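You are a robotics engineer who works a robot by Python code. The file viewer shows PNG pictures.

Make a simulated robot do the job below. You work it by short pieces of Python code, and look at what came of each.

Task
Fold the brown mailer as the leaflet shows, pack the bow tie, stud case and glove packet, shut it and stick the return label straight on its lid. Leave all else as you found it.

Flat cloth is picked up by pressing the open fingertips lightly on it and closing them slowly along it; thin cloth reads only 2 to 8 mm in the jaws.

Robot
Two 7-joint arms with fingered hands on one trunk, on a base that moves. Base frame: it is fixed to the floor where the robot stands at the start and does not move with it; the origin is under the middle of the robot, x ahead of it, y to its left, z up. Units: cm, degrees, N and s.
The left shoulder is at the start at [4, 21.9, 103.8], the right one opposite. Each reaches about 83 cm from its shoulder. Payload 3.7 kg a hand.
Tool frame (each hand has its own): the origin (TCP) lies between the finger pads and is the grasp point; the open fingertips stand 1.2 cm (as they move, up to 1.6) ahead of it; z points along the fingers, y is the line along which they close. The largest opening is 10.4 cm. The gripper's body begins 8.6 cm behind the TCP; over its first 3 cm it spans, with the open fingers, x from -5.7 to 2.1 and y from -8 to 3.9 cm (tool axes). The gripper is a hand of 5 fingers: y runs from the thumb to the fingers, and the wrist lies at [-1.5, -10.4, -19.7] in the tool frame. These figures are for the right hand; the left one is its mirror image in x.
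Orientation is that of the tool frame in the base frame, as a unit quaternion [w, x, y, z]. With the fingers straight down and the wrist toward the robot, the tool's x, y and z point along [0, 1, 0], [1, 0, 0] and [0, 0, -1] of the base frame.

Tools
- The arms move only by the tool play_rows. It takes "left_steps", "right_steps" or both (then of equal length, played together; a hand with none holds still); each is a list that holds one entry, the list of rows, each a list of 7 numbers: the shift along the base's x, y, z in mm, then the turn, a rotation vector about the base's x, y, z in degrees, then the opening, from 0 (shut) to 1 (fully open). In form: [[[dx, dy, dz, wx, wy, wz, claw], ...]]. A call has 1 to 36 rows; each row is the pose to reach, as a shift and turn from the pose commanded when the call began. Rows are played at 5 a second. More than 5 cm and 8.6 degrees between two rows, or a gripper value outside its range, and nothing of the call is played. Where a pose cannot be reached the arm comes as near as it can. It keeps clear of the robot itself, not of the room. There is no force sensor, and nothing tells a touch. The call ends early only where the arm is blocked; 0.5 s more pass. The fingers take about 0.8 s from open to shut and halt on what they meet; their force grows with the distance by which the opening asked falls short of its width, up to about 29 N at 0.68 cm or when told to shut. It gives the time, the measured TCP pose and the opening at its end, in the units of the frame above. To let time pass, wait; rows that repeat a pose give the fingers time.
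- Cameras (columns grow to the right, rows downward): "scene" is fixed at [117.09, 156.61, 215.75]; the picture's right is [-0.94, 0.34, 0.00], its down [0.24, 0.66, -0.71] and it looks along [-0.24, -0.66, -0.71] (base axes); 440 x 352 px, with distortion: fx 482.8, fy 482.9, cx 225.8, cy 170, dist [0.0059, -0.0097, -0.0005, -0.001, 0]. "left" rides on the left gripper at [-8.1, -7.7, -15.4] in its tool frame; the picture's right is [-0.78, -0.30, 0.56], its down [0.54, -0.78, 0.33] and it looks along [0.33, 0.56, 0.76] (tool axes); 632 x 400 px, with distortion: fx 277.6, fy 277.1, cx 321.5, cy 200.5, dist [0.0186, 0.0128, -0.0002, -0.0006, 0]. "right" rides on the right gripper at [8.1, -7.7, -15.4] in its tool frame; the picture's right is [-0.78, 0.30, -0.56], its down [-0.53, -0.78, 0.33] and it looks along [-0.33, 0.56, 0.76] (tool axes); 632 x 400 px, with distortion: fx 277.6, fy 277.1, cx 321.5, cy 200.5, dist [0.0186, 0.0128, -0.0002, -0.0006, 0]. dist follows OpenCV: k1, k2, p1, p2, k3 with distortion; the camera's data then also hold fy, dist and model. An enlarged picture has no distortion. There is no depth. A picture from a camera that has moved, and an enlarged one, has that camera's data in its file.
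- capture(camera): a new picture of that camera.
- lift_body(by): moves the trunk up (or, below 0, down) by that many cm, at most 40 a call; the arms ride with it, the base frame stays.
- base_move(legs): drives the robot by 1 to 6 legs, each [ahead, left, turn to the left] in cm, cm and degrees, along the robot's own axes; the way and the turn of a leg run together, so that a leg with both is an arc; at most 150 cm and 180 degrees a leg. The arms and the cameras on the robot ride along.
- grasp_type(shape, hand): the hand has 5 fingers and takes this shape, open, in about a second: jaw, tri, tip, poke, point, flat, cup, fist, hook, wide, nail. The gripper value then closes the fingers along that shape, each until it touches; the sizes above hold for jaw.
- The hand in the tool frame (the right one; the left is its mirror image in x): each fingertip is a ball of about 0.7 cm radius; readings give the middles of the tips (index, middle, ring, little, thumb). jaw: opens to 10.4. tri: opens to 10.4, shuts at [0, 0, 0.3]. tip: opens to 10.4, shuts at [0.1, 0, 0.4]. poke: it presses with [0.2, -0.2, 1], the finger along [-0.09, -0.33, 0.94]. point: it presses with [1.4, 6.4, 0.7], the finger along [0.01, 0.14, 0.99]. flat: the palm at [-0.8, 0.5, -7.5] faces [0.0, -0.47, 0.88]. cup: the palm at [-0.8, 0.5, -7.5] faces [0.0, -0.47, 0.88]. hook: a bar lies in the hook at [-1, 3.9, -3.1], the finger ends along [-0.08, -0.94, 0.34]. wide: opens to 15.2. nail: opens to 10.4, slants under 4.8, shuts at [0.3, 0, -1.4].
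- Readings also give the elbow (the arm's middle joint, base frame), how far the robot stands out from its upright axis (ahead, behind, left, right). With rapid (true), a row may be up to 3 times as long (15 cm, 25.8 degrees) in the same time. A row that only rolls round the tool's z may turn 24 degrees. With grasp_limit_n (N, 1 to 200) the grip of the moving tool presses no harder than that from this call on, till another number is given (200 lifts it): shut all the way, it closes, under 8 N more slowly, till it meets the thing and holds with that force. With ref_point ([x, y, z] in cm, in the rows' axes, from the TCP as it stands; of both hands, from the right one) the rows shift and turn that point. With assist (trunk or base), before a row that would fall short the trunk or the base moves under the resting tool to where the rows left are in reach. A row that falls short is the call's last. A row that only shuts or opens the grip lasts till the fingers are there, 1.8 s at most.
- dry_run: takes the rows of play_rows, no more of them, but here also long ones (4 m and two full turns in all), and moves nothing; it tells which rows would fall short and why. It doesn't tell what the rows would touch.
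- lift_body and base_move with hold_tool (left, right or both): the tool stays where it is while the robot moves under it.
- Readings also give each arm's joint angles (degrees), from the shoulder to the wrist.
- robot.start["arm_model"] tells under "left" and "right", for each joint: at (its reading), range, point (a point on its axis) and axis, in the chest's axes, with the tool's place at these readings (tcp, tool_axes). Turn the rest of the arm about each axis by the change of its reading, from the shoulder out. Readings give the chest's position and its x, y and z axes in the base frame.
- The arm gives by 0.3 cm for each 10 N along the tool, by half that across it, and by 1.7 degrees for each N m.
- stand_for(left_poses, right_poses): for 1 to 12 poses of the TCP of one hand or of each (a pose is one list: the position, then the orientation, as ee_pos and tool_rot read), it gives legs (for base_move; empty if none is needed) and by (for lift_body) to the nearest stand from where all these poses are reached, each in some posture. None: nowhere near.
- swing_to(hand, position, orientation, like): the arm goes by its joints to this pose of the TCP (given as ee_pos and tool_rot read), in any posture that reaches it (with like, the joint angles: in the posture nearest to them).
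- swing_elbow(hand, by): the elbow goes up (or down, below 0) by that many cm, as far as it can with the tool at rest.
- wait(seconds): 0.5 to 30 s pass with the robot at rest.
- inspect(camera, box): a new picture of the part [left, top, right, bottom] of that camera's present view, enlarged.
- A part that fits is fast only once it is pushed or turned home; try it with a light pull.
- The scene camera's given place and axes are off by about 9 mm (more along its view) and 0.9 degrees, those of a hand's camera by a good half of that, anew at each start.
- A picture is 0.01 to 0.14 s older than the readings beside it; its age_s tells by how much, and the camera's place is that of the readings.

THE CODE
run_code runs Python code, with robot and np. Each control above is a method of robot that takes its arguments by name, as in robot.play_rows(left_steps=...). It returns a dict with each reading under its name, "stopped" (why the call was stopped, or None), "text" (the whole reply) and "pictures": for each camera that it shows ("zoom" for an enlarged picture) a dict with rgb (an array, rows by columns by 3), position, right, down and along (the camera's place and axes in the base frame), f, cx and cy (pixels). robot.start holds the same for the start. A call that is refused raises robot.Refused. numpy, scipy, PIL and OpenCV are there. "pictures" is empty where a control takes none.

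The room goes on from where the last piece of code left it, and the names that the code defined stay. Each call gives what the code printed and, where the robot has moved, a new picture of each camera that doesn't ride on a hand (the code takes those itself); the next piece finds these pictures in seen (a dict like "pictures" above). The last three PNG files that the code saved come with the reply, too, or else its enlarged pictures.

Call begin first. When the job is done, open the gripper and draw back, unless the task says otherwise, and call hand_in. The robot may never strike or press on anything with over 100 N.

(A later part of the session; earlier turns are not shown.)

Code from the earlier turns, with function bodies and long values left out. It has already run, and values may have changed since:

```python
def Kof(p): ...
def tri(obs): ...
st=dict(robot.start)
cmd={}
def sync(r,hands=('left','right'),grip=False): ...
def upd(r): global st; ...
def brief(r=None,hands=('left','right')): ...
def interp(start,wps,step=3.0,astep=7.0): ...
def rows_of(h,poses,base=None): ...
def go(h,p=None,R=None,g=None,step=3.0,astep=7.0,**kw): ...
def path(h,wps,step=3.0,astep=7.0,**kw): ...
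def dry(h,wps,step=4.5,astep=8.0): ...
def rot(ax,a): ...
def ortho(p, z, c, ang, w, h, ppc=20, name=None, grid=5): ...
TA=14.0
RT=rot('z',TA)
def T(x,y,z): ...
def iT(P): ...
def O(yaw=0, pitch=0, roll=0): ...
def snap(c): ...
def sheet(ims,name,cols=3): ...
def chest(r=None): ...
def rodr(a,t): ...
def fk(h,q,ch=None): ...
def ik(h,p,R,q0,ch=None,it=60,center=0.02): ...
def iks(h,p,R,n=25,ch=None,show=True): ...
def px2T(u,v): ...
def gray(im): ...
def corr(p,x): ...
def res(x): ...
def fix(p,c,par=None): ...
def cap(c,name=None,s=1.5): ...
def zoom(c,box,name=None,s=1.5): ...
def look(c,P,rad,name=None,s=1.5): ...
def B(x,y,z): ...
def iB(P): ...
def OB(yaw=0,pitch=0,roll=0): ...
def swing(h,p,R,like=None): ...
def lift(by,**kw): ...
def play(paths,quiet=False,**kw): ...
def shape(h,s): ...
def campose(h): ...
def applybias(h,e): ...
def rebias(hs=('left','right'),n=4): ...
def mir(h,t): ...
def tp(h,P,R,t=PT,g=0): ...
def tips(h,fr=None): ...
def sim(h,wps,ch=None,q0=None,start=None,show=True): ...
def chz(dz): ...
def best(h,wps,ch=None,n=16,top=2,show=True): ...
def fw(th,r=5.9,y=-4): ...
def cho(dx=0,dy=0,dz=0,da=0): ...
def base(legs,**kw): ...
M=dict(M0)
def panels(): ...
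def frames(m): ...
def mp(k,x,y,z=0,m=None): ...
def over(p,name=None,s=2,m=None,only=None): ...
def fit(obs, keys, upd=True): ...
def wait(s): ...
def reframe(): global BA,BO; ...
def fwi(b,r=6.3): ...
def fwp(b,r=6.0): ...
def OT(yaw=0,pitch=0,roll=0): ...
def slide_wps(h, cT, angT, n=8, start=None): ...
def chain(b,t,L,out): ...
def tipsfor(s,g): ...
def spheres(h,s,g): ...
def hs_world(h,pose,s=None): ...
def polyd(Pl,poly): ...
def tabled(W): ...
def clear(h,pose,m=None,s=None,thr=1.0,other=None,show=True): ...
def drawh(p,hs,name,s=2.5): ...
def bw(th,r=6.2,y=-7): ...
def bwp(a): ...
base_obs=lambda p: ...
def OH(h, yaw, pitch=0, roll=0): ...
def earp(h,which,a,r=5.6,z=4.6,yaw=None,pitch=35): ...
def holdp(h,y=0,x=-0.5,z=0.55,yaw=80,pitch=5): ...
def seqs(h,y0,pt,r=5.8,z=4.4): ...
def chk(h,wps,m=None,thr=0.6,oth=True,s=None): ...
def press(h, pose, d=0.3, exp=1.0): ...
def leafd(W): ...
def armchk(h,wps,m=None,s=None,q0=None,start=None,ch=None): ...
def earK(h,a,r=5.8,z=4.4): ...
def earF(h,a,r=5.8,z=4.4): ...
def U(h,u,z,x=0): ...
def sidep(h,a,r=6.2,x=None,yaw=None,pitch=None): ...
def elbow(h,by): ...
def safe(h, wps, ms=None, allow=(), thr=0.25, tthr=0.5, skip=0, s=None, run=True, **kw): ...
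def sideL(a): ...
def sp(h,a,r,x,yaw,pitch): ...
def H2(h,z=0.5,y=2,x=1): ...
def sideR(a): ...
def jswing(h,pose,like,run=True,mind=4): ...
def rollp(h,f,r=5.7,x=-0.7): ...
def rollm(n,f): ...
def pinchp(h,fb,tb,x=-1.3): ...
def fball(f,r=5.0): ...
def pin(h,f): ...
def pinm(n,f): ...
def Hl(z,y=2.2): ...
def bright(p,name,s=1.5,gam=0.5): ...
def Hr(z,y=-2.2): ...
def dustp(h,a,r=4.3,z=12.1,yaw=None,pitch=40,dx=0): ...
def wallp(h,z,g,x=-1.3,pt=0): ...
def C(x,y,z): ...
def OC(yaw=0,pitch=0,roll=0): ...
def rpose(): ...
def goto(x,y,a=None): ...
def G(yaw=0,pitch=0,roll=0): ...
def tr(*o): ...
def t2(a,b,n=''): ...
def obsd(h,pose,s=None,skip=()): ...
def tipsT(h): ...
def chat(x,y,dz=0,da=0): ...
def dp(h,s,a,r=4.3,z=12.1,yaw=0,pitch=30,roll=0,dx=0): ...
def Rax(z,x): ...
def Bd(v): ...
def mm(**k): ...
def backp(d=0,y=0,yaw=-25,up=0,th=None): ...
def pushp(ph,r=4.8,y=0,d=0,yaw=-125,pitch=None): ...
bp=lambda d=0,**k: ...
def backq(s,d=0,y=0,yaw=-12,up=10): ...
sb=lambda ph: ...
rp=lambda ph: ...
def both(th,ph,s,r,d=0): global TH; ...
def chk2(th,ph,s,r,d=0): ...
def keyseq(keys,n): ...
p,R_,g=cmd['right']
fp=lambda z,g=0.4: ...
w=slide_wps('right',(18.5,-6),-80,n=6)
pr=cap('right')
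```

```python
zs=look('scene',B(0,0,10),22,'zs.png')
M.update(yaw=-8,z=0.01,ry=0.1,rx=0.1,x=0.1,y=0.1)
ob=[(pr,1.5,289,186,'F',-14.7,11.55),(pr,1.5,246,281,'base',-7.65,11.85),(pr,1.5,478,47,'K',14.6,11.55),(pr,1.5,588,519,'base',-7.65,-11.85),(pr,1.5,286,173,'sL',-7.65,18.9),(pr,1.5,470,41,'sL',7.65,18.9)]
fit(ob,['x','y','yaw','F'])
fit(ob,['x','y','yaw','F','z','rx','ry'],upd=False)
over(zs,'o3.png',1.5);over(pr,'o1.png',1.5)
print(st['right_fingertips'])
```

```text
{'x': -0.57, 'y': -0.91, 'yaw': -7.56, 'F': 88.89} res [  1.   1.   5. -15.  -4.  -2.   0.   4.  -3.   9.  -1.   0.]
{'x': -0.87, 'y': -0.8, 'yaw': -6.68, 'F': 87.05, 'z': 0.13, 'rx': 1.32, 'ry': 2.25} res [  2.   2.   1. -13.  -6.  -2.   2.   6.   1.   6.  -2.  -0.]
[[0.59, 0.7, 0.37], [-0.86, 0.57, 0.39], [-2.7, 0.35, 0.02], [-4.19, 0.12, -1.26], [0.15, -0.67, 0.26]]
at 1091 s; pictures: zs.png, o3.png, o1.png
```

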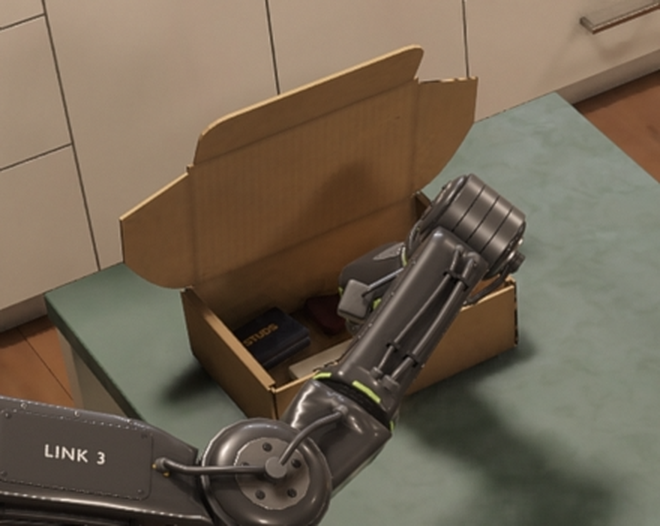

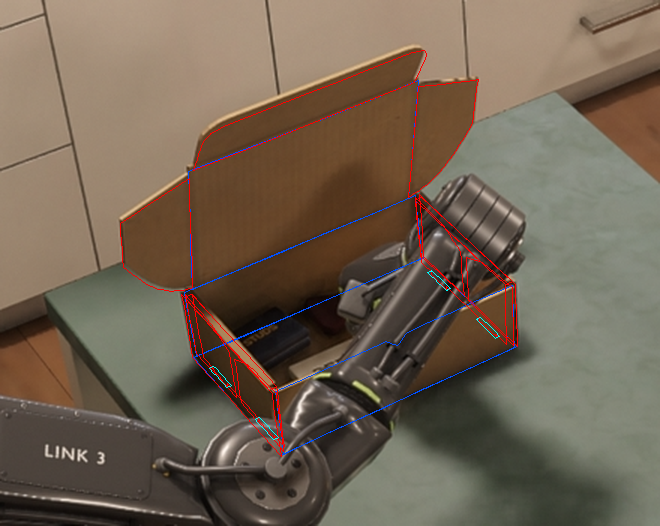

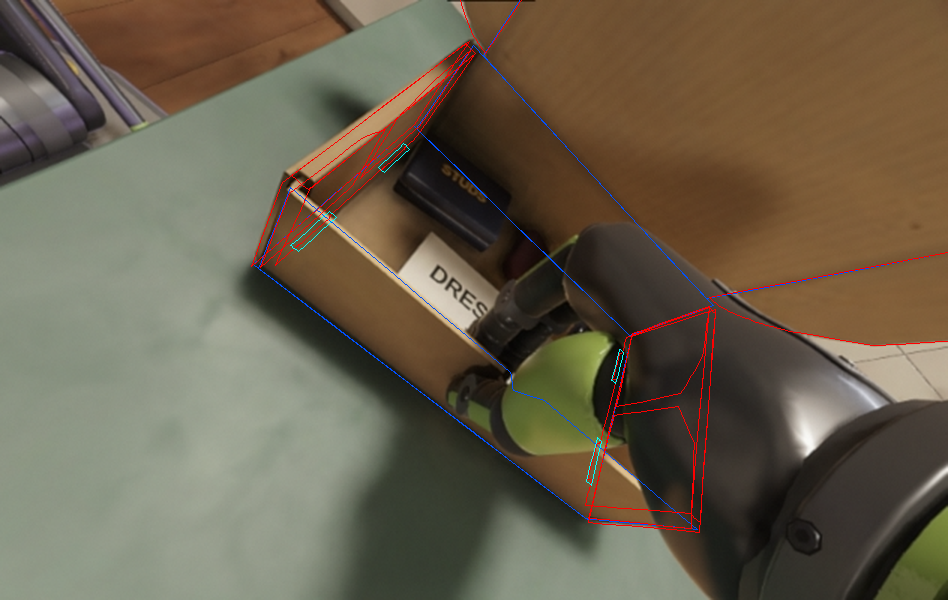

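```python
M.update(z=0,rx=0,ry=0);reframe()
w=slide_wps('right',(20,-2),-178.7,n=18)
sim('right',w[2::5]);dry('right',w)
path('right',w,step=1,astep=2.7)
BO=T(20,-2,80);BA=TA-178.7
pr=cap('right');over(pr,'o1.png',1.5)
zs=look('scene',B(0,0,10),22);over(zs,'o3.png',1.5)
```

```text
B at T [17.5 -5.6 80. ] ang -87.55867288405125
[ 61.  35. -59.  82.  90. -73. -47.] e 0.0 m 42 elb [ 43.  30. 101.] wr [ 20.  13. 104.]
[ 57.  43. -63. 104.  71. -62.  -5.] e 0.0 m 40 elb [ 46.  34. 100.] wr [ 28.  11. 104.]
[ 56.  41. -66. 117.  46. -71.  37.] e 0.0 m 27 elb [ 46.  33. 100.] wr [ 34.   7. 104.]
[ 61.  32. -75. 120.  32. -89.  71.] e 0.0 m 24 elb [ 43.  29. 100.] wr [ 38.   0. 104.]
every row is in reach
right fingertips at the last pose, as now bent (base frame): [[97.0, 8.2, 84.3], [96.5, 9.8, 84.3], [96.1, 11.4, 84.7], [95.6, 12.8, 85.9], [98.0, 9.2, 84.4]]
right [97.43, 9.15, 84.67] err [0.09 0.19 0.07] rot [ 0.2  0.  -0. ] gap 0.0 j [47.6, 28.1, -59.9, 120.2, 25.5, -95.6, 59.4] elb [108.07, 41.99, 94.47]
at 1098 s; pictures: scene, o1.png, o3.png
```

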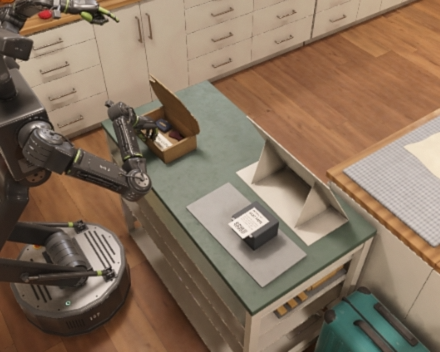

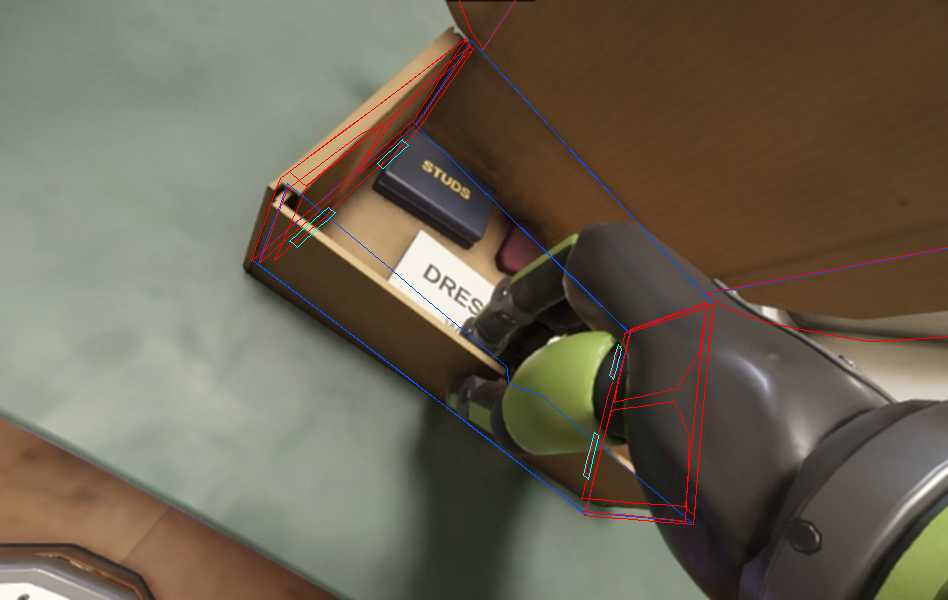

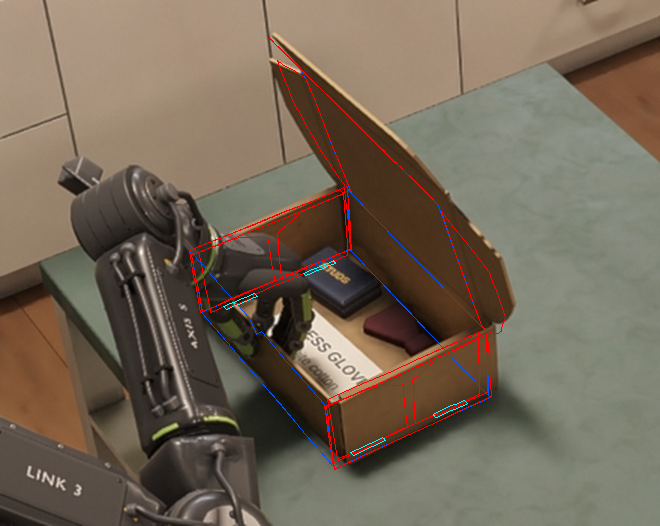

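```python
go('right',g=0.4)
p,R_,g=cmd['right']
path('right',[(p+np.array([0,0,7]),R_,0.4),(B(-12,-13,22),OB(25,15),0.6)],step=2)
rebias('right',2)
pr=cap('right','r.png');over(pr,'o1.png',1.5)
zs=look('scene',B(0,0,10),22);over(zs,'o3.png',1.5)
```

```text
right [97.4, 9.16, 84.67] err [0.06 0.2  0.07] rot [ 0.2  0.  -0. ] gap 4.13 j [47.7, 28.1, -60.0, 120.1, 25.4, -95.7, 59.5] elb [108.07, 41.99, 94.47]
right [97.85, 23.78, 102.3] err [-0.18  0.18  0.3 ] rot [-0.  -0.2  0.3] gap 6.18 j [42.6, 65.7, -21.1, 140.2, 65.8, -76.4, 35.1] elb [114.78, 59.79, 104.14]
bias right [-0.08  0.05  0.17  0.04 -0.01 -0.07]
at 1104 s; pictures: scene, r.png, o1.png, o3.png
```

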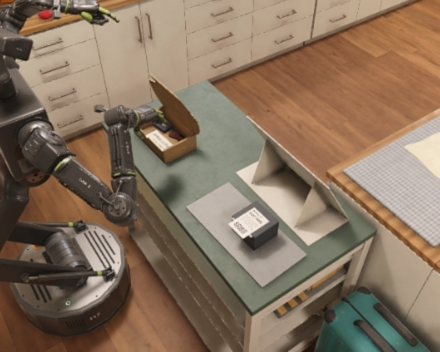

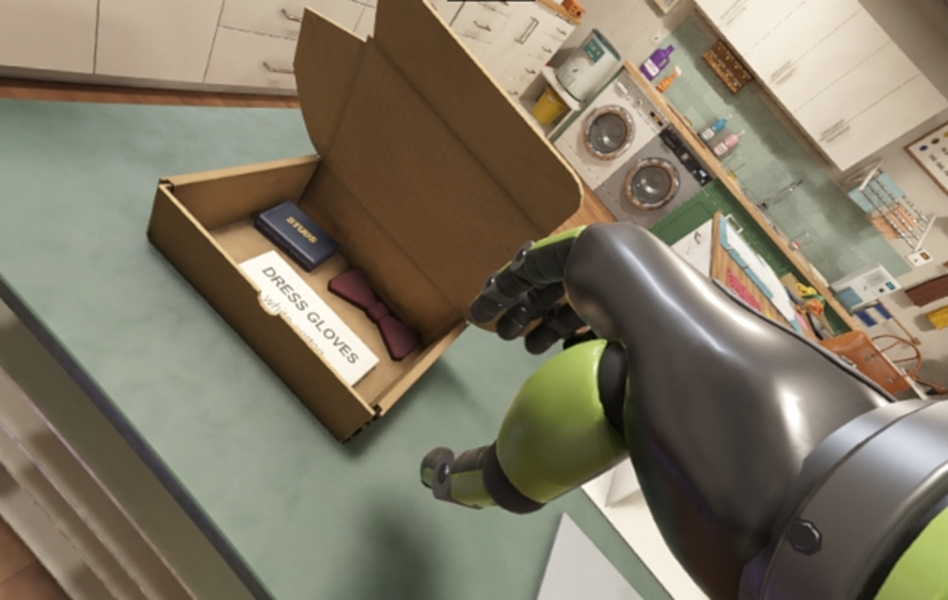

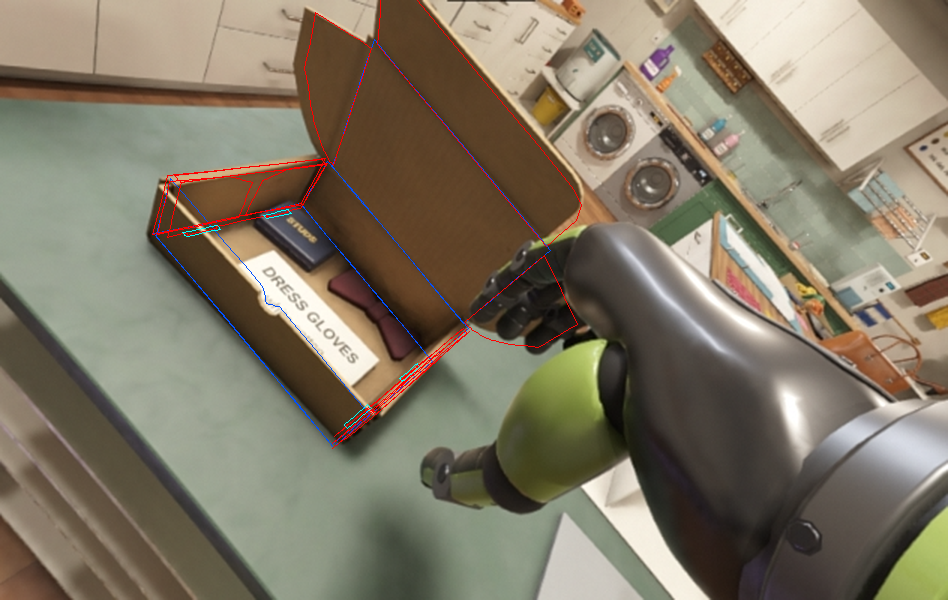

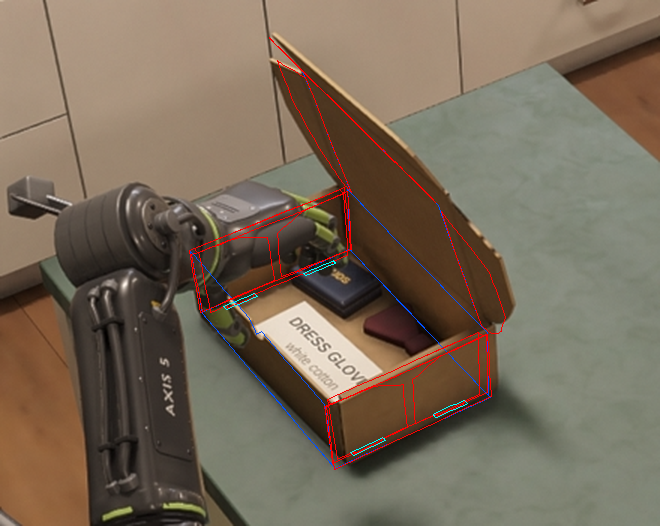

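```python
M.update(x=0.1,y=0.1,yaw=1)
ob=[(pr,1.5,163,187,'F',-14.7,11.55),(pr,1.5,148,236,'base',-7.65,11.9),(pr,1.5,320,157,'K',14.6,11.55),(pr,1.5,343,442,'base',-7.65,-11.9),(pr,1.5,375,414,'F',-14.7,-11.55),(pr,1.5,272,311,'F',-13.75,0),(pr,1.5,374,39,'tuck',29.3,10.35),(pr,1.5,306,8,'dL',26.5,17),(pr,1.5,581,190,'tuck',35.3,-9.8),(pr,1.5,469,322,'K',14.6,-11.55),(zs,1.5,275,35,'tuck',35.3,9.8),(zs,1.5,342,457,'base',-7.65,-11.9),(zs,1.5,497,390,'base',7.65,-11.9)]
fit(ob,['x','y','yaw','F','lid','tuck']);reframe()
over(pr,'o1.png',1.5);over(zs,'o3.png',1.5)
```

```text
{'x': 0.3, 'y': 0.22, 'yaw': 3.27, 'F': 85.66, 'lid': 13.56, 'tuck': 15.3} res [-2. -5.  1.  1.  1. -0.  0.  1.  1. -1. -3. -5.  0.  0.  2. -2.  5.  5. -0. -2. -4. -3.  4.  9. -0. -2.]
B at T [19.71 -2.23 80.  ] ang -175.4320988585278
at 1104 s; pictures: o1.png, o3.png
```

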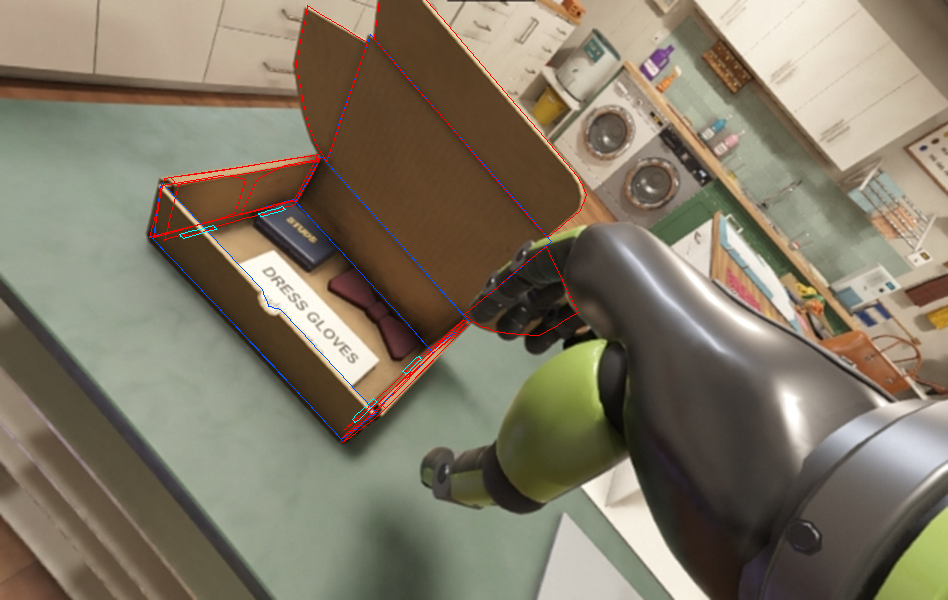

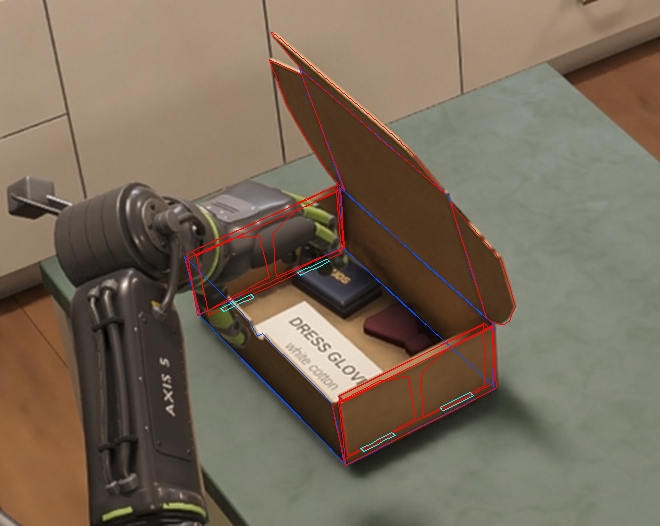

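```python
def tuckp(th,ph,g,r=5.0,y=-3,lag=0):
    m=mm(lid=th,tuck=ph);a=th+ph+(M['K']-90);return (mp('tuck',29.3+r,y,0,m),OB(0,a-lag),g)
KT=[(13.6,15.3,0),(13.6,45,3),(11,75,10),(6,104,20)]
for yaw,pt in ((80,5),(60,10),(45,15),(60,20)):
    hp=holdp('left',8.7,-3.2,0.55,yaw,pt);print(yaw,pt)
    for th,ph,lag in (KT[0],KT[2],KT[3]):
        print('    ',[c for c in clear('left',hp,mm(lid=th,tuck=ph),'point',thr=1.2,other=(tuckp(th,ph,0,lag=lag),'tri'),show=False) if c[1] not in('base','table')][:4])
for th,ph,lag in KT: print(ph,clear('right',tuckp(th,ph,0,lag=lag),mm(lid=th,tuck=ph),'tri',thr=1.2,show=False)[:6])
for rx in (74,79):
    ch=chat(rx,-3);print(rx)
    sim('right',[tuckp(th,ph,0,lag=lag) for th,ph,lag in KT],ch=ch)
    sim('left',[holdp('left',8.7,-3.2,20,60,10),holdp('left',8.7,-3.2,0.55,60,10)],ch=ch)
```

```text
80 5
     [(-1.1, 'eFL', 'idx0'), (-0.8, 'iL', 'idx0'), (-0.8, 'pL', 'idx0'), (-0.8, 'sL', 'idx0')]
     [(-1.1, 'eFL', 'idx0'), (-0.8, 'iL', 'idx0'), (-0.8, 'pL', 'idx0'), (-0.8, 'sL', 'idx0')]
     [(-1.1, 'eFL', 'idx0'), (-0.8, 'iL', 'idx0'), (-0.8, 'pL', 'idx0'), (-0.8, 'sL', 'idx0')]
60 10
     [(-1.0, 'sL', 'idx0'), (-0.8, 'eFL', 'idx0'), (-0.7, 'eFL', 'thumbTIP'), (-0.7, 'iL', 'idx0')]
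     [(-1.0, 'sL', 'idx0'), (-0.8, 'eFL', 'idx0'), (-0.7, 'eFL', 'thumbTIP'), (-0.7, 'iL', 'idx0')]
     [(-1.0, 'sL', 'idx0'), (-0.8, 'eFL', 'idx0'), (-0.7, 'eFL', 'thumbTIP'), (-0.7, 'iL', 'idx0')]
45 15
     [(-1.0, 'sL', 'idx0'), (-0.9, 'eFL', 'idx0'), (-0.8, 'iL', 'thumbTIP'), (-0.7, 'eFL', 'thumb2')]
     [(-1.0, 'sL', 'idx0'), (-0.9, 'eFL', 'idx0'), (-0.8, 'iL', 'thumbTIP'), (-0.7, 'eFL', 'thumb2')]
     [(-1.0, 'sL', 'idx0'), (-0.9, 'eFL', 'idx0'), (-0.8, 'iL', 'thumbTIP'), (-0.7, 'eFL', 'thumb2')]
60 20
     [(-1.1, 'eFL', 'idx0'), (-0.8, 'sL', 'thumbTIP'), (-0.7, 'iL', 'idx0'), (-0.7, 'sL', 'idx0')]
     [(-1.1, 'eFL', 'idx0'), (-0.8, 'sL', 'thumbTIP'), (-0.7, 'iL', 'idx0'), (-0.7, 'sL', 'idx0')]
     [(-1.1, 'eFL', 'idx0'), (-0.8, 'sL', 'thumbTIP'), (-0.7, 'iL', 'idx0'), (-0.7, 'sL', 'idx0')]
15.3 [(-0.6, 'tuck', 'idxTIP'), (-0.6, 'tuck', 'midTIP'), (-0.3, 'tuck', 'thumbTIP'), (-0.2, 'tuck', 'idx2'), (-0.0, 'tuck', 'mid2'), (0.1, 'tuck', 'thumb2')]
45 [(-0.7, 'tuck', 'idxTIP'), (-0.6, 'tuck', 'midTIP'), (-0.3, 'tuck', 'thumbTIP'), (-0.2, 'tuck', 'idx2'), (-0.0, 'tuck', 'mid2'), (0.1, 'tuck', 'thumb2')]
75 [(-0.7, 'tuck', 'idxTIP'), (-0.6, 'tuck', 'midTIP'), (-0.3, 'tuck', 'thumbTIP'), (-0.2, 'tuck', 'idx2'), (-0.0, 'tuck', 'mid2'), (0.0, 'tuck', 'thumb2')]
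104 [(-0.8, 'tuck', 'idxTIP'), (-0.7, 'tuck', 'midTIP'), (-0.3, 'tuck', 'thumbTIP'), (-0.2, 'tuck', 'idx2'), (-0.1, 'tuck', 'mid2'), (-0.1, 'tuck', 'thumb2')]
74
[ 83.  27. -71. 110.  27. -88.  70.] e 0.0 m 27 elb [ 40.  31. 110.] wr [ 35.   4. 119.]
[ 68.  30. -79. 122. -16. -85.  80.] e 0.0 m 22 elb [ 43.  33. 103.] wr [ 41.   4. 107.]
[ 46.  29. -73. 115. -56. -71.  87.] e 0.0 m 29 elb [48. 32. 94.] wr [41.  4. 97.]
[ 39.  24. -69. 100. -83. -66. 105.] e 0.0 m 44 elb [50. 30. 91.] wr [37.  4. 90.]
[ 79.  55. -70. 110.  91. -55.  -4.] e 0.0 m 34 elb [ 52. -50. 110.] wr [ 33. -29. 117.]
[ 53.  51. -71. 102.  76. -38. -13.] e 0.0 m 42 elb [ 54. -49. 101.] wr [ 33. -29.  97.]
79
[ 79.  23. -66.  99.  24. -82.  61.] e 0.0 m 33 elb [ 45.  29. 108.] wr [ 35.   4. 119.]
[ 64.  28. -71. 112. -16. -75.  76.] e 0.0 m 32 elb [ 48.  32. 101.] wr [ 41.   4. 107.]
[ 47.  26. -68. 105. -56. -63.  90.] e 0.0 m 39 elb [52. 31. 94.] wr [41.  4. 97.]
[ 42.  21. -67.  89. -84. -62. 111.] e 0.0 m 44 elb [54. 28. 91.] wr [37.  4. 90.]
[ 79.  49. -68.  98.  92. -58. -11.] e 0.0 m 46 elb [ 54. -48. 110.] wr [ 33. -29. 117.]
[ 54.  44. -67.  90.  82. -42. -24.] e 0.0 m 54 elb [ 56. -46. 100.] wr [ 33. -29.  97.]
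at 1104 s; pictures: none, as the robot has not moved
```

```python
shape('left','jaw');go('left',g=0.4)
shape('right','tri');go('right',g=0.4)
p,R_,g=cmd['right']
go('right',T(33,22,108),G(20,20))
goto(78,-3,181)
rebias(n=2)
hp=wallp('left',4.6,0.4,-3.5)
print(clear('left',hp,thr=1.5))
for th,ph,lag in KT: print('    ',[c for c in clear('left',wallp('left',4.6,0,-3.5),mm(lid=th,tuck=ph),thr=1.5,other=(tuckp(th,ph,0,lag=lag),'tri'),show=False) if c[1] not in('base','table','sL','iL','pL','eFL','eKL')][:4])
w=[(U('left',-5,22,-7),OH('left',60,10),0.4),wallp('left',11,0.4,-3.5)]
sim('left',w+[hp])
safe('left',w)
rebias('left',2)
pl=cap('left');over(pl,'o2.png',1.5)
```

```text
jaw [[-0.68, 5.63, 0.36], [1.06, 5.01, 0.49], [2.76, 5.43, 0.07], [4.44, 4.62, -1.35], [-0.22, -5.34, 0.36]] 9.35
left [103.92, -15.65, 121.81] err [-0.01  0.04 -0.  ] rot [ 0.1 -0.1 -0.1] gap 4.1 j [112.3, 62.1, -65.3, 122.5, 78.0, -79.0, 48.1] elb [136.59, -37.56, 120.22]
tri [[0.92, 5.67, 0.28], [-0.9, 5.9, 0.35], [-2.45, -0.74, -5.12], [-3.65, -1.0, -5.6], [-0.04, -5.8, 0.18]] 10.3
right [97.97, 23.58, 102.17] err [ 0.02 -0.08  0.  ] rot [-0.1  0.1  0.2] gap 4.2 j [42.9, 65.4, -21.4, 140.8, 65.3, -77.0, 35.9] elb [114.66, 59.62, 104.17]
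right [96.51, 34.26, 107.87] err [-0.19 -0.07 -0.13] rot [-0.   0.1  0.1] gap 4.26 j [40.9, 113.1, -27.6, 135.4, 93.3, -33.5, 23.8] elb [130.79, 64.75, 123.14]
None [146.38, 20.96, -164.9] T: [ 77.82  -2.98 113.1 ] [49.5, 36.4, 56.3, 59.1]
(array([77.82, -2.98]), np.float64(-179.16048689483077))
bias left [ 0.01 -0.   -0.06 -0.02  0.02 -0.08]
bias right [0.08 0.07 0.21 0.   0.   0.  ]
    []
[]
     []
     []
     []
     []
[ 83.  55. -68. 104.  97. -60.  -9.] e 0.0 m 40 elb [ 55. -50. 111.] wr [ 35. -31. 120.]
[ 74.  32. -68.  75. 101. -74. -49.] e 0.0 m 41 elb [ 47. -40. 106.] wr [ 23. -24. 111.]
[ 67.  31. -67.  73.  97. -70. -53.] e 0.0 m 45 elb [ 48. -40. 103.] wr [ 23. -24. 104.]
left [96.52, -2.15, 90.96] err [-0.12  0.03 -0.04] rot [ 0.1 -0.1  0.1] gap 4.1 j [80.0, 32.9, -76.7, 74.9, 107.3, -69.7, -49.3] elb [125.72, -23.49, 108.38]
bias left [-0.16  0.04  0.01  0.13 -0.09  0.07]
at 1121 s; pictures: scene, o2.png
```

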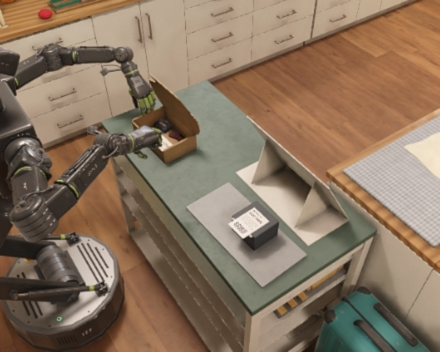

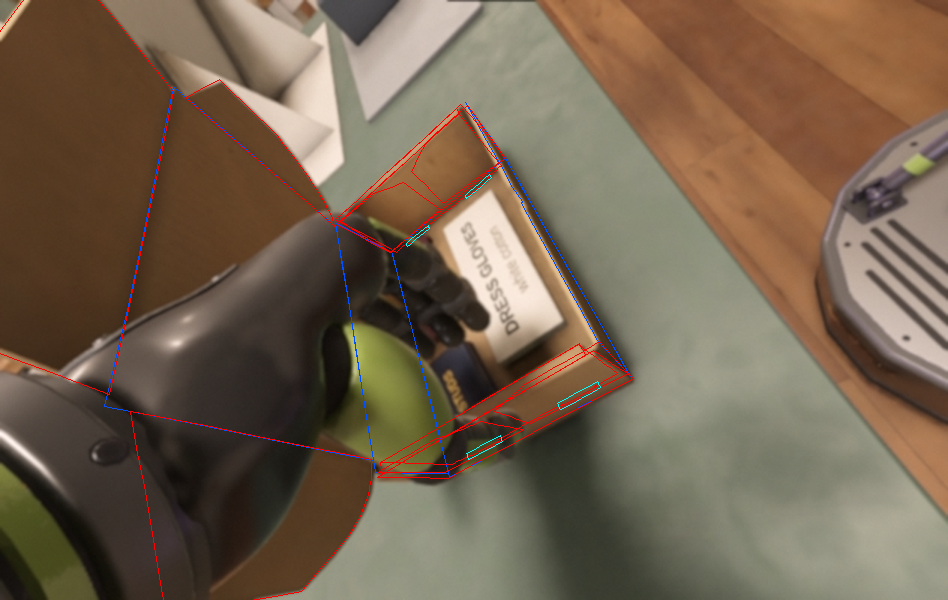

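```python
safe('left',[hp],step=2)
go('left',g=0,grasp_limit_n=18)
print(elbow('right',-14))
print(brief())
pre=tuckp(13.6,15.3,0.35,r=11)
w=[(pre[0]+Bd([-4,-8,1]),OB(10,25),0.35),pre]
sim('right',w)
```

```text
left [96.52, -2.15, 84.56] err [-0.12  0.03 -0.04] rot [ 0.1 -0.1  0.1] gap 4.1 j [73.4, 32.3, -78.0, 73.0, 105.0, -64.5, -53.8] elb [126.0, -23.0, 105.68]
left [96.51, -2.08, 84.69] err [-0.13  0.1   0.09] rot [ 0.1 -0.1  0.1] gap 0.8 j [73.4, 32.3, -78.0, 73.1, 105.0, -64.5, -53.8] elb [126.0, -23.0, 105.68]
right [100.63, 40.66, 107.91] err [-0.25 -0.04 -0.06] rot [-0.1 -0.2  0.2] gap 4.26 j [152.5, 99.9, -122.0, 135.2, 84.4, -64.0, 23.0] elb [129.59, 71.76, 109.28]
None
left [96.56, -2.1, 84.63] err [-0.08  0.08  0.03] rot [ 0.1 -0.1  0.1] gap 0.55 j [74.1, 32.5, -79.0, 73.3, 105.8, -64.0, -53.7] elb [126.09, -23.18, 106.0]
right [100.63, 40.66, 107.91] err [-0.25 -0.04 -0.06] rot [-0.1 -0.2  0.2] gap 4.26 j [152.5, 99.9, -122.0, 135.2, 84.4, -64.0, 23.0] elb [129.59, 71.76, 109.28]
None
[102.  48. -79. 115.  54. -69.  59.] e 0.0 m 29 elb [ 51.  41. 118.] wr [ 40.  15. 126.]
[102.  28. -83. 105.  42. -81.  75.] e 0.0 m 34 elb [ 45.  32. 119.] wr [ 38.   4. 124.]
at 1128 s; pictures: scene
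```

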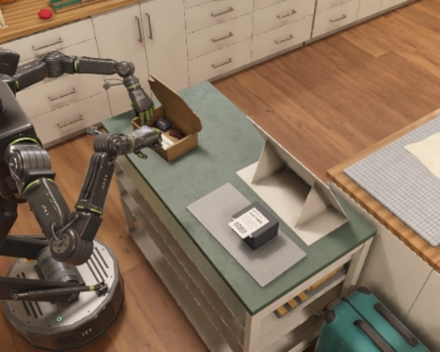

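```python
safe('right',w)
rebias('right',2)
print(brief())
pr=cap('right');over(pr,'o1.png',1.5)
pl=cap('left');over(pl,'o2.png',1.5)
```

```text
right [88.94, 10.91, 111.73] err [-0.11  0.34  0.33] rot [0.  0.  0.2] gap 3.79 j [127.0, 26.0, -113.3, 106.0, 53.2, -62.8, 91.6] elb [110.76, 47.01, 129.93]
bias right [-0.09  0.21  0.07  0.03  0.04  0.18]
left [96.65, -2.28, 84.53] err [ 0.01 -0.1  -0.07] rot [0.2 0.  0.1] gap 0.52 j [74.2, 32.8, -79.0, 73.7, 105.7, -63.9, -53.5] elb [126.1, -23.17, 105.78]
right [89.01, 10.8, 111.44] err [ 0.05  0.02 -0.03] rot [0. 0. 0.] gap 3.79 j [126.8, 26.0, -113.3, 106.1, 53.0, -63.0, 91.8] elb [110.73, 47.03, 129.83]
None
at 1132 s; pictures: scene, o1.png, o2.png
```

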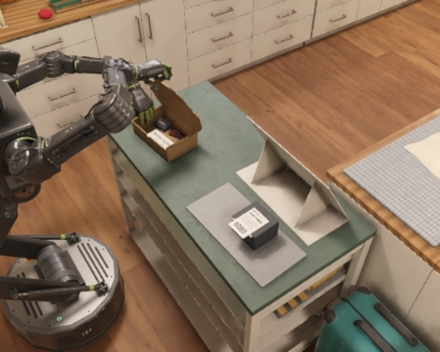

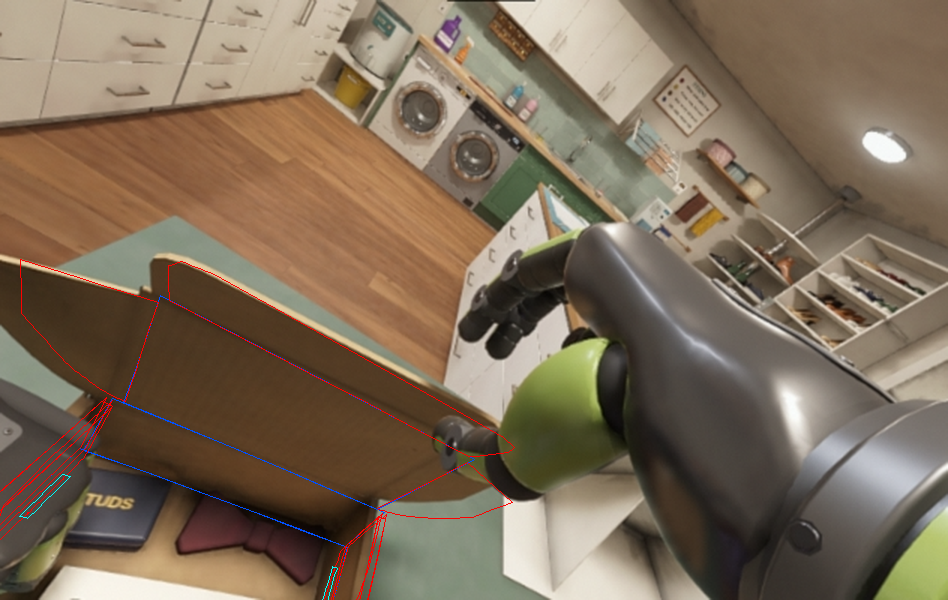

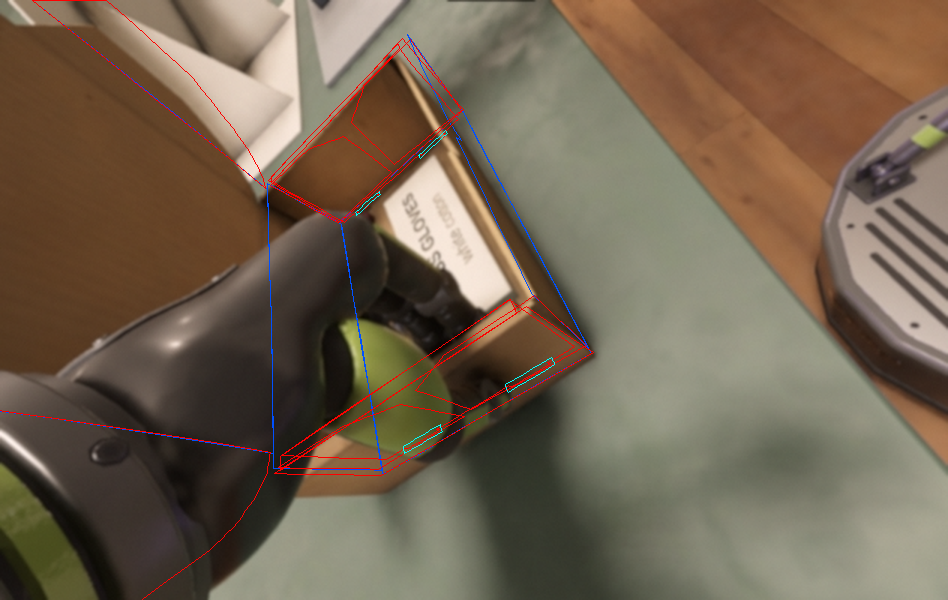

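```python
M.update(x=0.1,y=0.1,yaw=1)
ob=[(pl,1.5,392,53,'F',-14.7,-11.55),(pl,1.5,534,302,'F',-14.7,11.55),(pl,1.5,591,354,'base',-7.65,11.95),(pl,1.5,385,493,'base',7.65,11.95),(pl,1.5,264,197,'K',14.6,-11.55),(pr,1.5,152,290,'tuck',29.3,10.35),(pr,1.5,156,257,'tuck',35.3,9.8),(pr,1.5,378,498,'K',14.6,-11.55)]
fit(ob,['x','y','yaw','F','lid','tuck']);reframe()
over(pr,'o1.png',1.5);over(pl,'o2.png',1.5)
elbow('right',-18)
KT=[(M['lid'],M['tuck'],0),(13.6,45,3),(11,75,10),(6,104,20)]
w=[tuckp(th,ph,0.35,lag=lag) for th,ph,lag in KT]
sim('right',w);dry('right',w)
```

```text
{'x': 0.52, 'y': 0.64, 'yaw': 2.8, 'F': 87.14, 'lid': 13.41, 'tuck': 19.84} res [ 2. -2. -3. -1.  6.  4.  0.  0. -5.  3.  1.  1.  2.  2. -1. -1.]
B at T [19.24 -2.91 80.  ] ang -172.63598820313823
right [89.04, 10.8, 111.48] err [0.08 0.02 0.02] rot [ 0.1  0.  -0.2] gap 3.79 j [88.6, 25.7, -66.0, 106.1, 33.8, -89.1, 64.1] elb [105.49, 45.07, 112.91]
[ 84.  26. -74. 104.  24. -77.  69.] e 0.0 m 38 elb [ 44.  31. 110.] wr [ 36.   4. 117.]
[ 68.  30. -75. 114. -14. -74.  79.] e 0.0 m 30 elb [ 46.  33. 103.] wr [ 40.   4. 107.]
[ 49.  27. -70. 107. -54. -63.  91.] e 0.0 m 37 elb [51. 31. 94.] wr [40.  4. 97.]
[ 43.  22. -68.  91. -83. -61. 112.] e 0.0 m 45 elb [52. 29. 91.] wr [37.  4. 90.]
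every row is in reach
right fingertips at the last pose, as now bent (base frame): [[86.5, 7.8, 102.7], [85.9, 9.5, 102.7], [91.0, 13.2, 99.7], [91.1, 14.4, 99.6], [86.4, 8.7, 97.6]]
at 1134 s; pictures: scene, o1.png, o2.png
```

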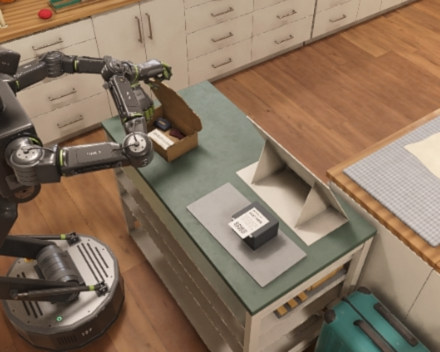

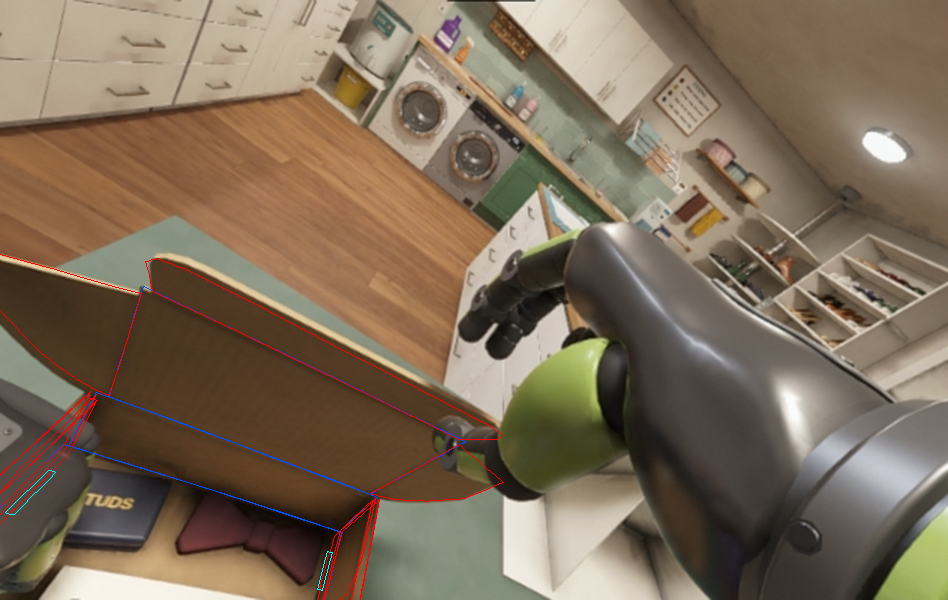

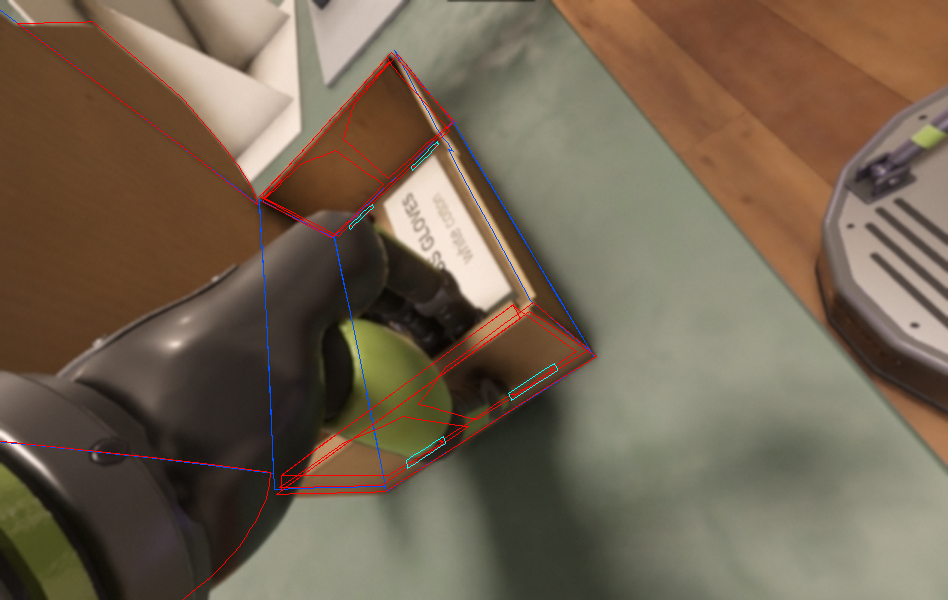

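```python
M['tuck']=17
safe('right',[tuckp(13.5,17,0.35,r=9),tuckp(13.5,17,0.35)],step=1.5)
go('right',g=0,grasp_limit_n=22)
w=[tuckp(th,ph,0,lag=lag) for th,ph,lag in keyseq([(13.5,17,0),(14,40,2),(13,60,6)],14)[1:]]
play({'right':w})
M.update(lid=13,tuck=60)
pr=cap('right');over(pr,'o1.png',1.5)
pl=cap('left');over(pl,'o2.png',1.5)
zs=look('scene',B(0,0,12),22);over(zs,'o3.png',1.5)
```

```text
right [86.19, 8.7, 105.9] err [ 0.05 -0.09 -0.11] rot [ 0.1 -0.2 -0.1] gap 3.79 j [81.9, 24.9, -69.3, 101.6, 26.2, -78.9, 64.1] elb [105.43, 44.88, 109.49]
right [86.19, 8.74, 105.88] err [ 0.05 -0.05 -0.13] rot [ 0.  -0.2 -0.1] gap 0.18 j [81.9, 25.0, -69.3, 101.7, 26.1, -78.9, 64.1] elb [105.43, 44.88, 109.49]
right [88.53, 9.54, 103.81] err [ 0.34 -0.05  0.56] rot [-0.5  0.1  0.1] gap 0.07 j [62.7, 30.4, -79.6, 112.6, -35.1, -71.8, 89.3] elb [108.66, 48.51, 100.46]
at 1141 s; pictures: scene, o1.png, o2.png, o3.png
```

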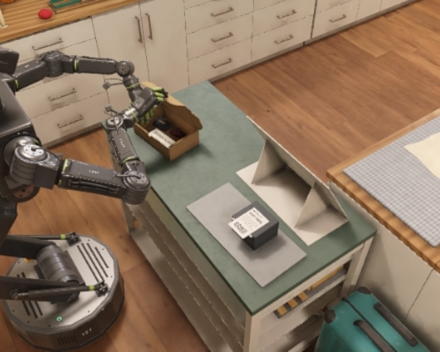

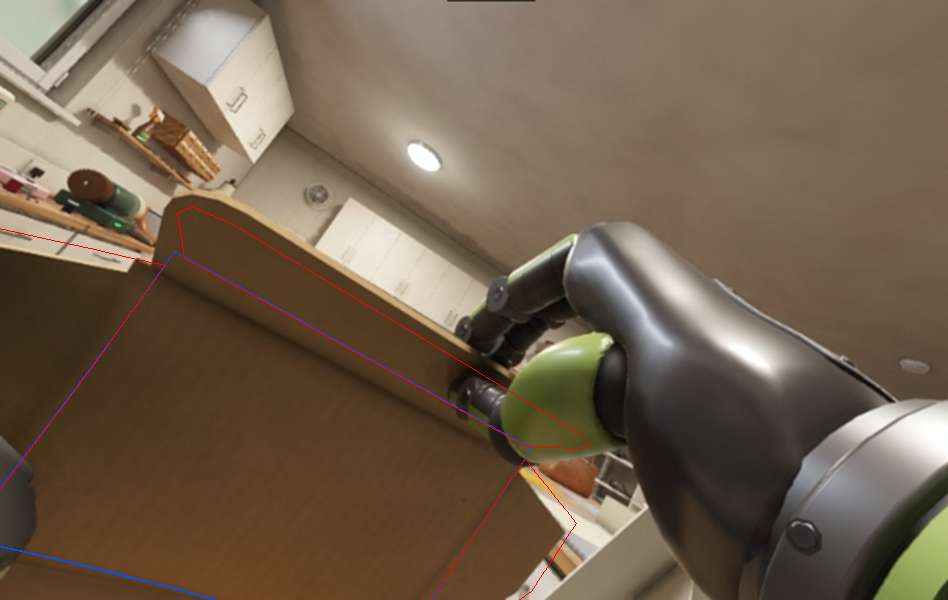

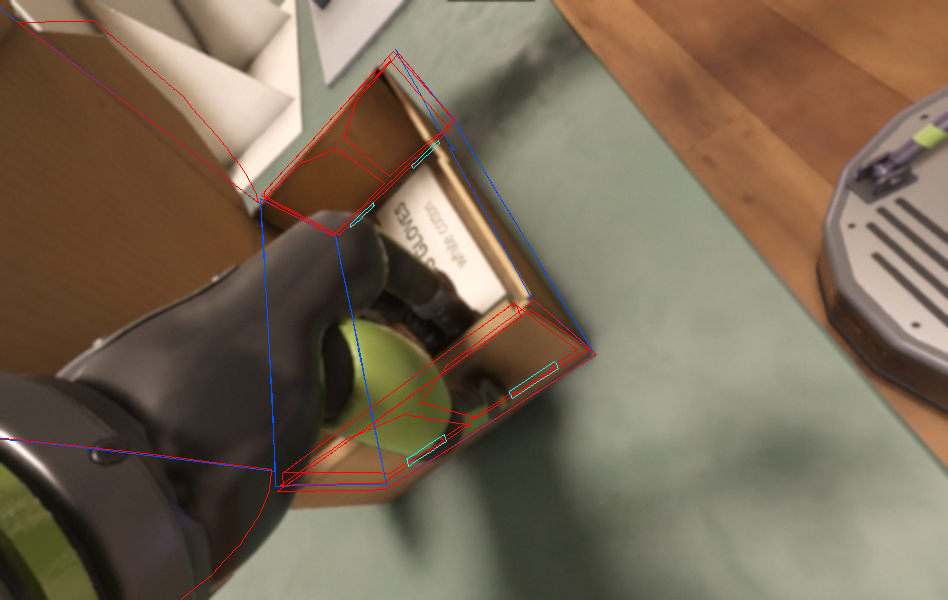

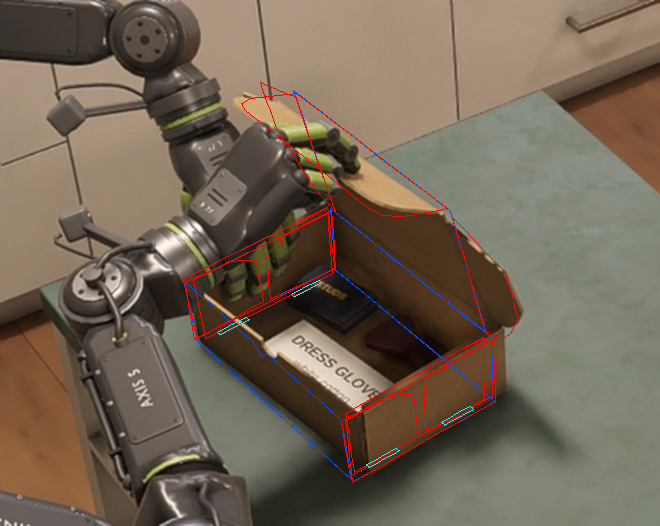

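```python
M.update(x=0.5,y=0.1,yaw=2,lid=20,tuck=45,z=0.01,rx=0.1,ry=0.1)
ob=[(pl,1.5,379,70,'F',-14.7,-11.55),(pl,1.5,526,302,'F',-14.7,11.55),(pl,1.5,591,356,'base',-7.65,11.95),(pl,1.5,390,503,'base',7.65,11.95),(pl,1.5,252,214,'K',14.6,-11.55),(pr,1.5,152,262,'tuck',29.3,10.35),(pr,1.5,175,196,'tuck',35.3,9.8),(pr,1.5,520,470,'tuck',29.3,-10.35),(pr,1.5,565,530,'dR',26.5,-17),(zs,1.5,366,468,'base',-7.65,-11.95),(zs,1.5,507,391,'base',7.65,-11.95),(zs,1.5,236,101,'tuck',35.3,9.8),(zs,1.5,443,212,'tuck',29.3,-10.35)]
fit(ob,['x','y','yaw','F','lid','tuck','z','rx','ry'])
over(pr,'o1.png',1.5);over(pl,'o2.png',1.5);over(zs,'o3.png',1.5)
R_,t_=frames(M)['tuck']
print([np.round((T(*p)-t_)@R_,2) for p in tipsT('right')[[0,1,4]]])
print(brief())
```

```text
{'x': 0.88, 'y': 0.31, 'yaw': 2.7, 'F': 86.14, 'lid': 22.09, 'tuck': 43.0, 'z': -0.14, 'rx': 0.02, 'ry': 1.21} res [  2.  -5.  -3.   1.   1.   2.  -1.   2.   1.   4.  -1.   4.   4.  -0.  -3. -11.  -1.  -1.   2.   7.  -2.   2.  -6.   5.  -3.   5.]
[array([34.18, -2.05, -1.27]), array([34.19, -3.96, -1.27]), array([34.34, -2.94, -0.11])]
left [96.69, -2.22, 84.66] err [ 0.05 -0.04  0.06] rot [0.2 0.  0.1] gap 0.39 j [73.9, 32.5, -79.1, 73.1, 105.7, -63.7, -53.9] elb [125.69, -23.31, 105.85]
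right [88.53, 9.54, 103.81] err [ 0.34 -0.05  0.56] rot [-0.5  0.1  0.1] gap 0.07 j [62.7, 30.4, -79.6, 112.6, -35.1, -71.8, 89.3] elb [108.66, 48.51, 100.46]
None
at 1141 s; pictures: o1.png, o2.png, o3.png
```

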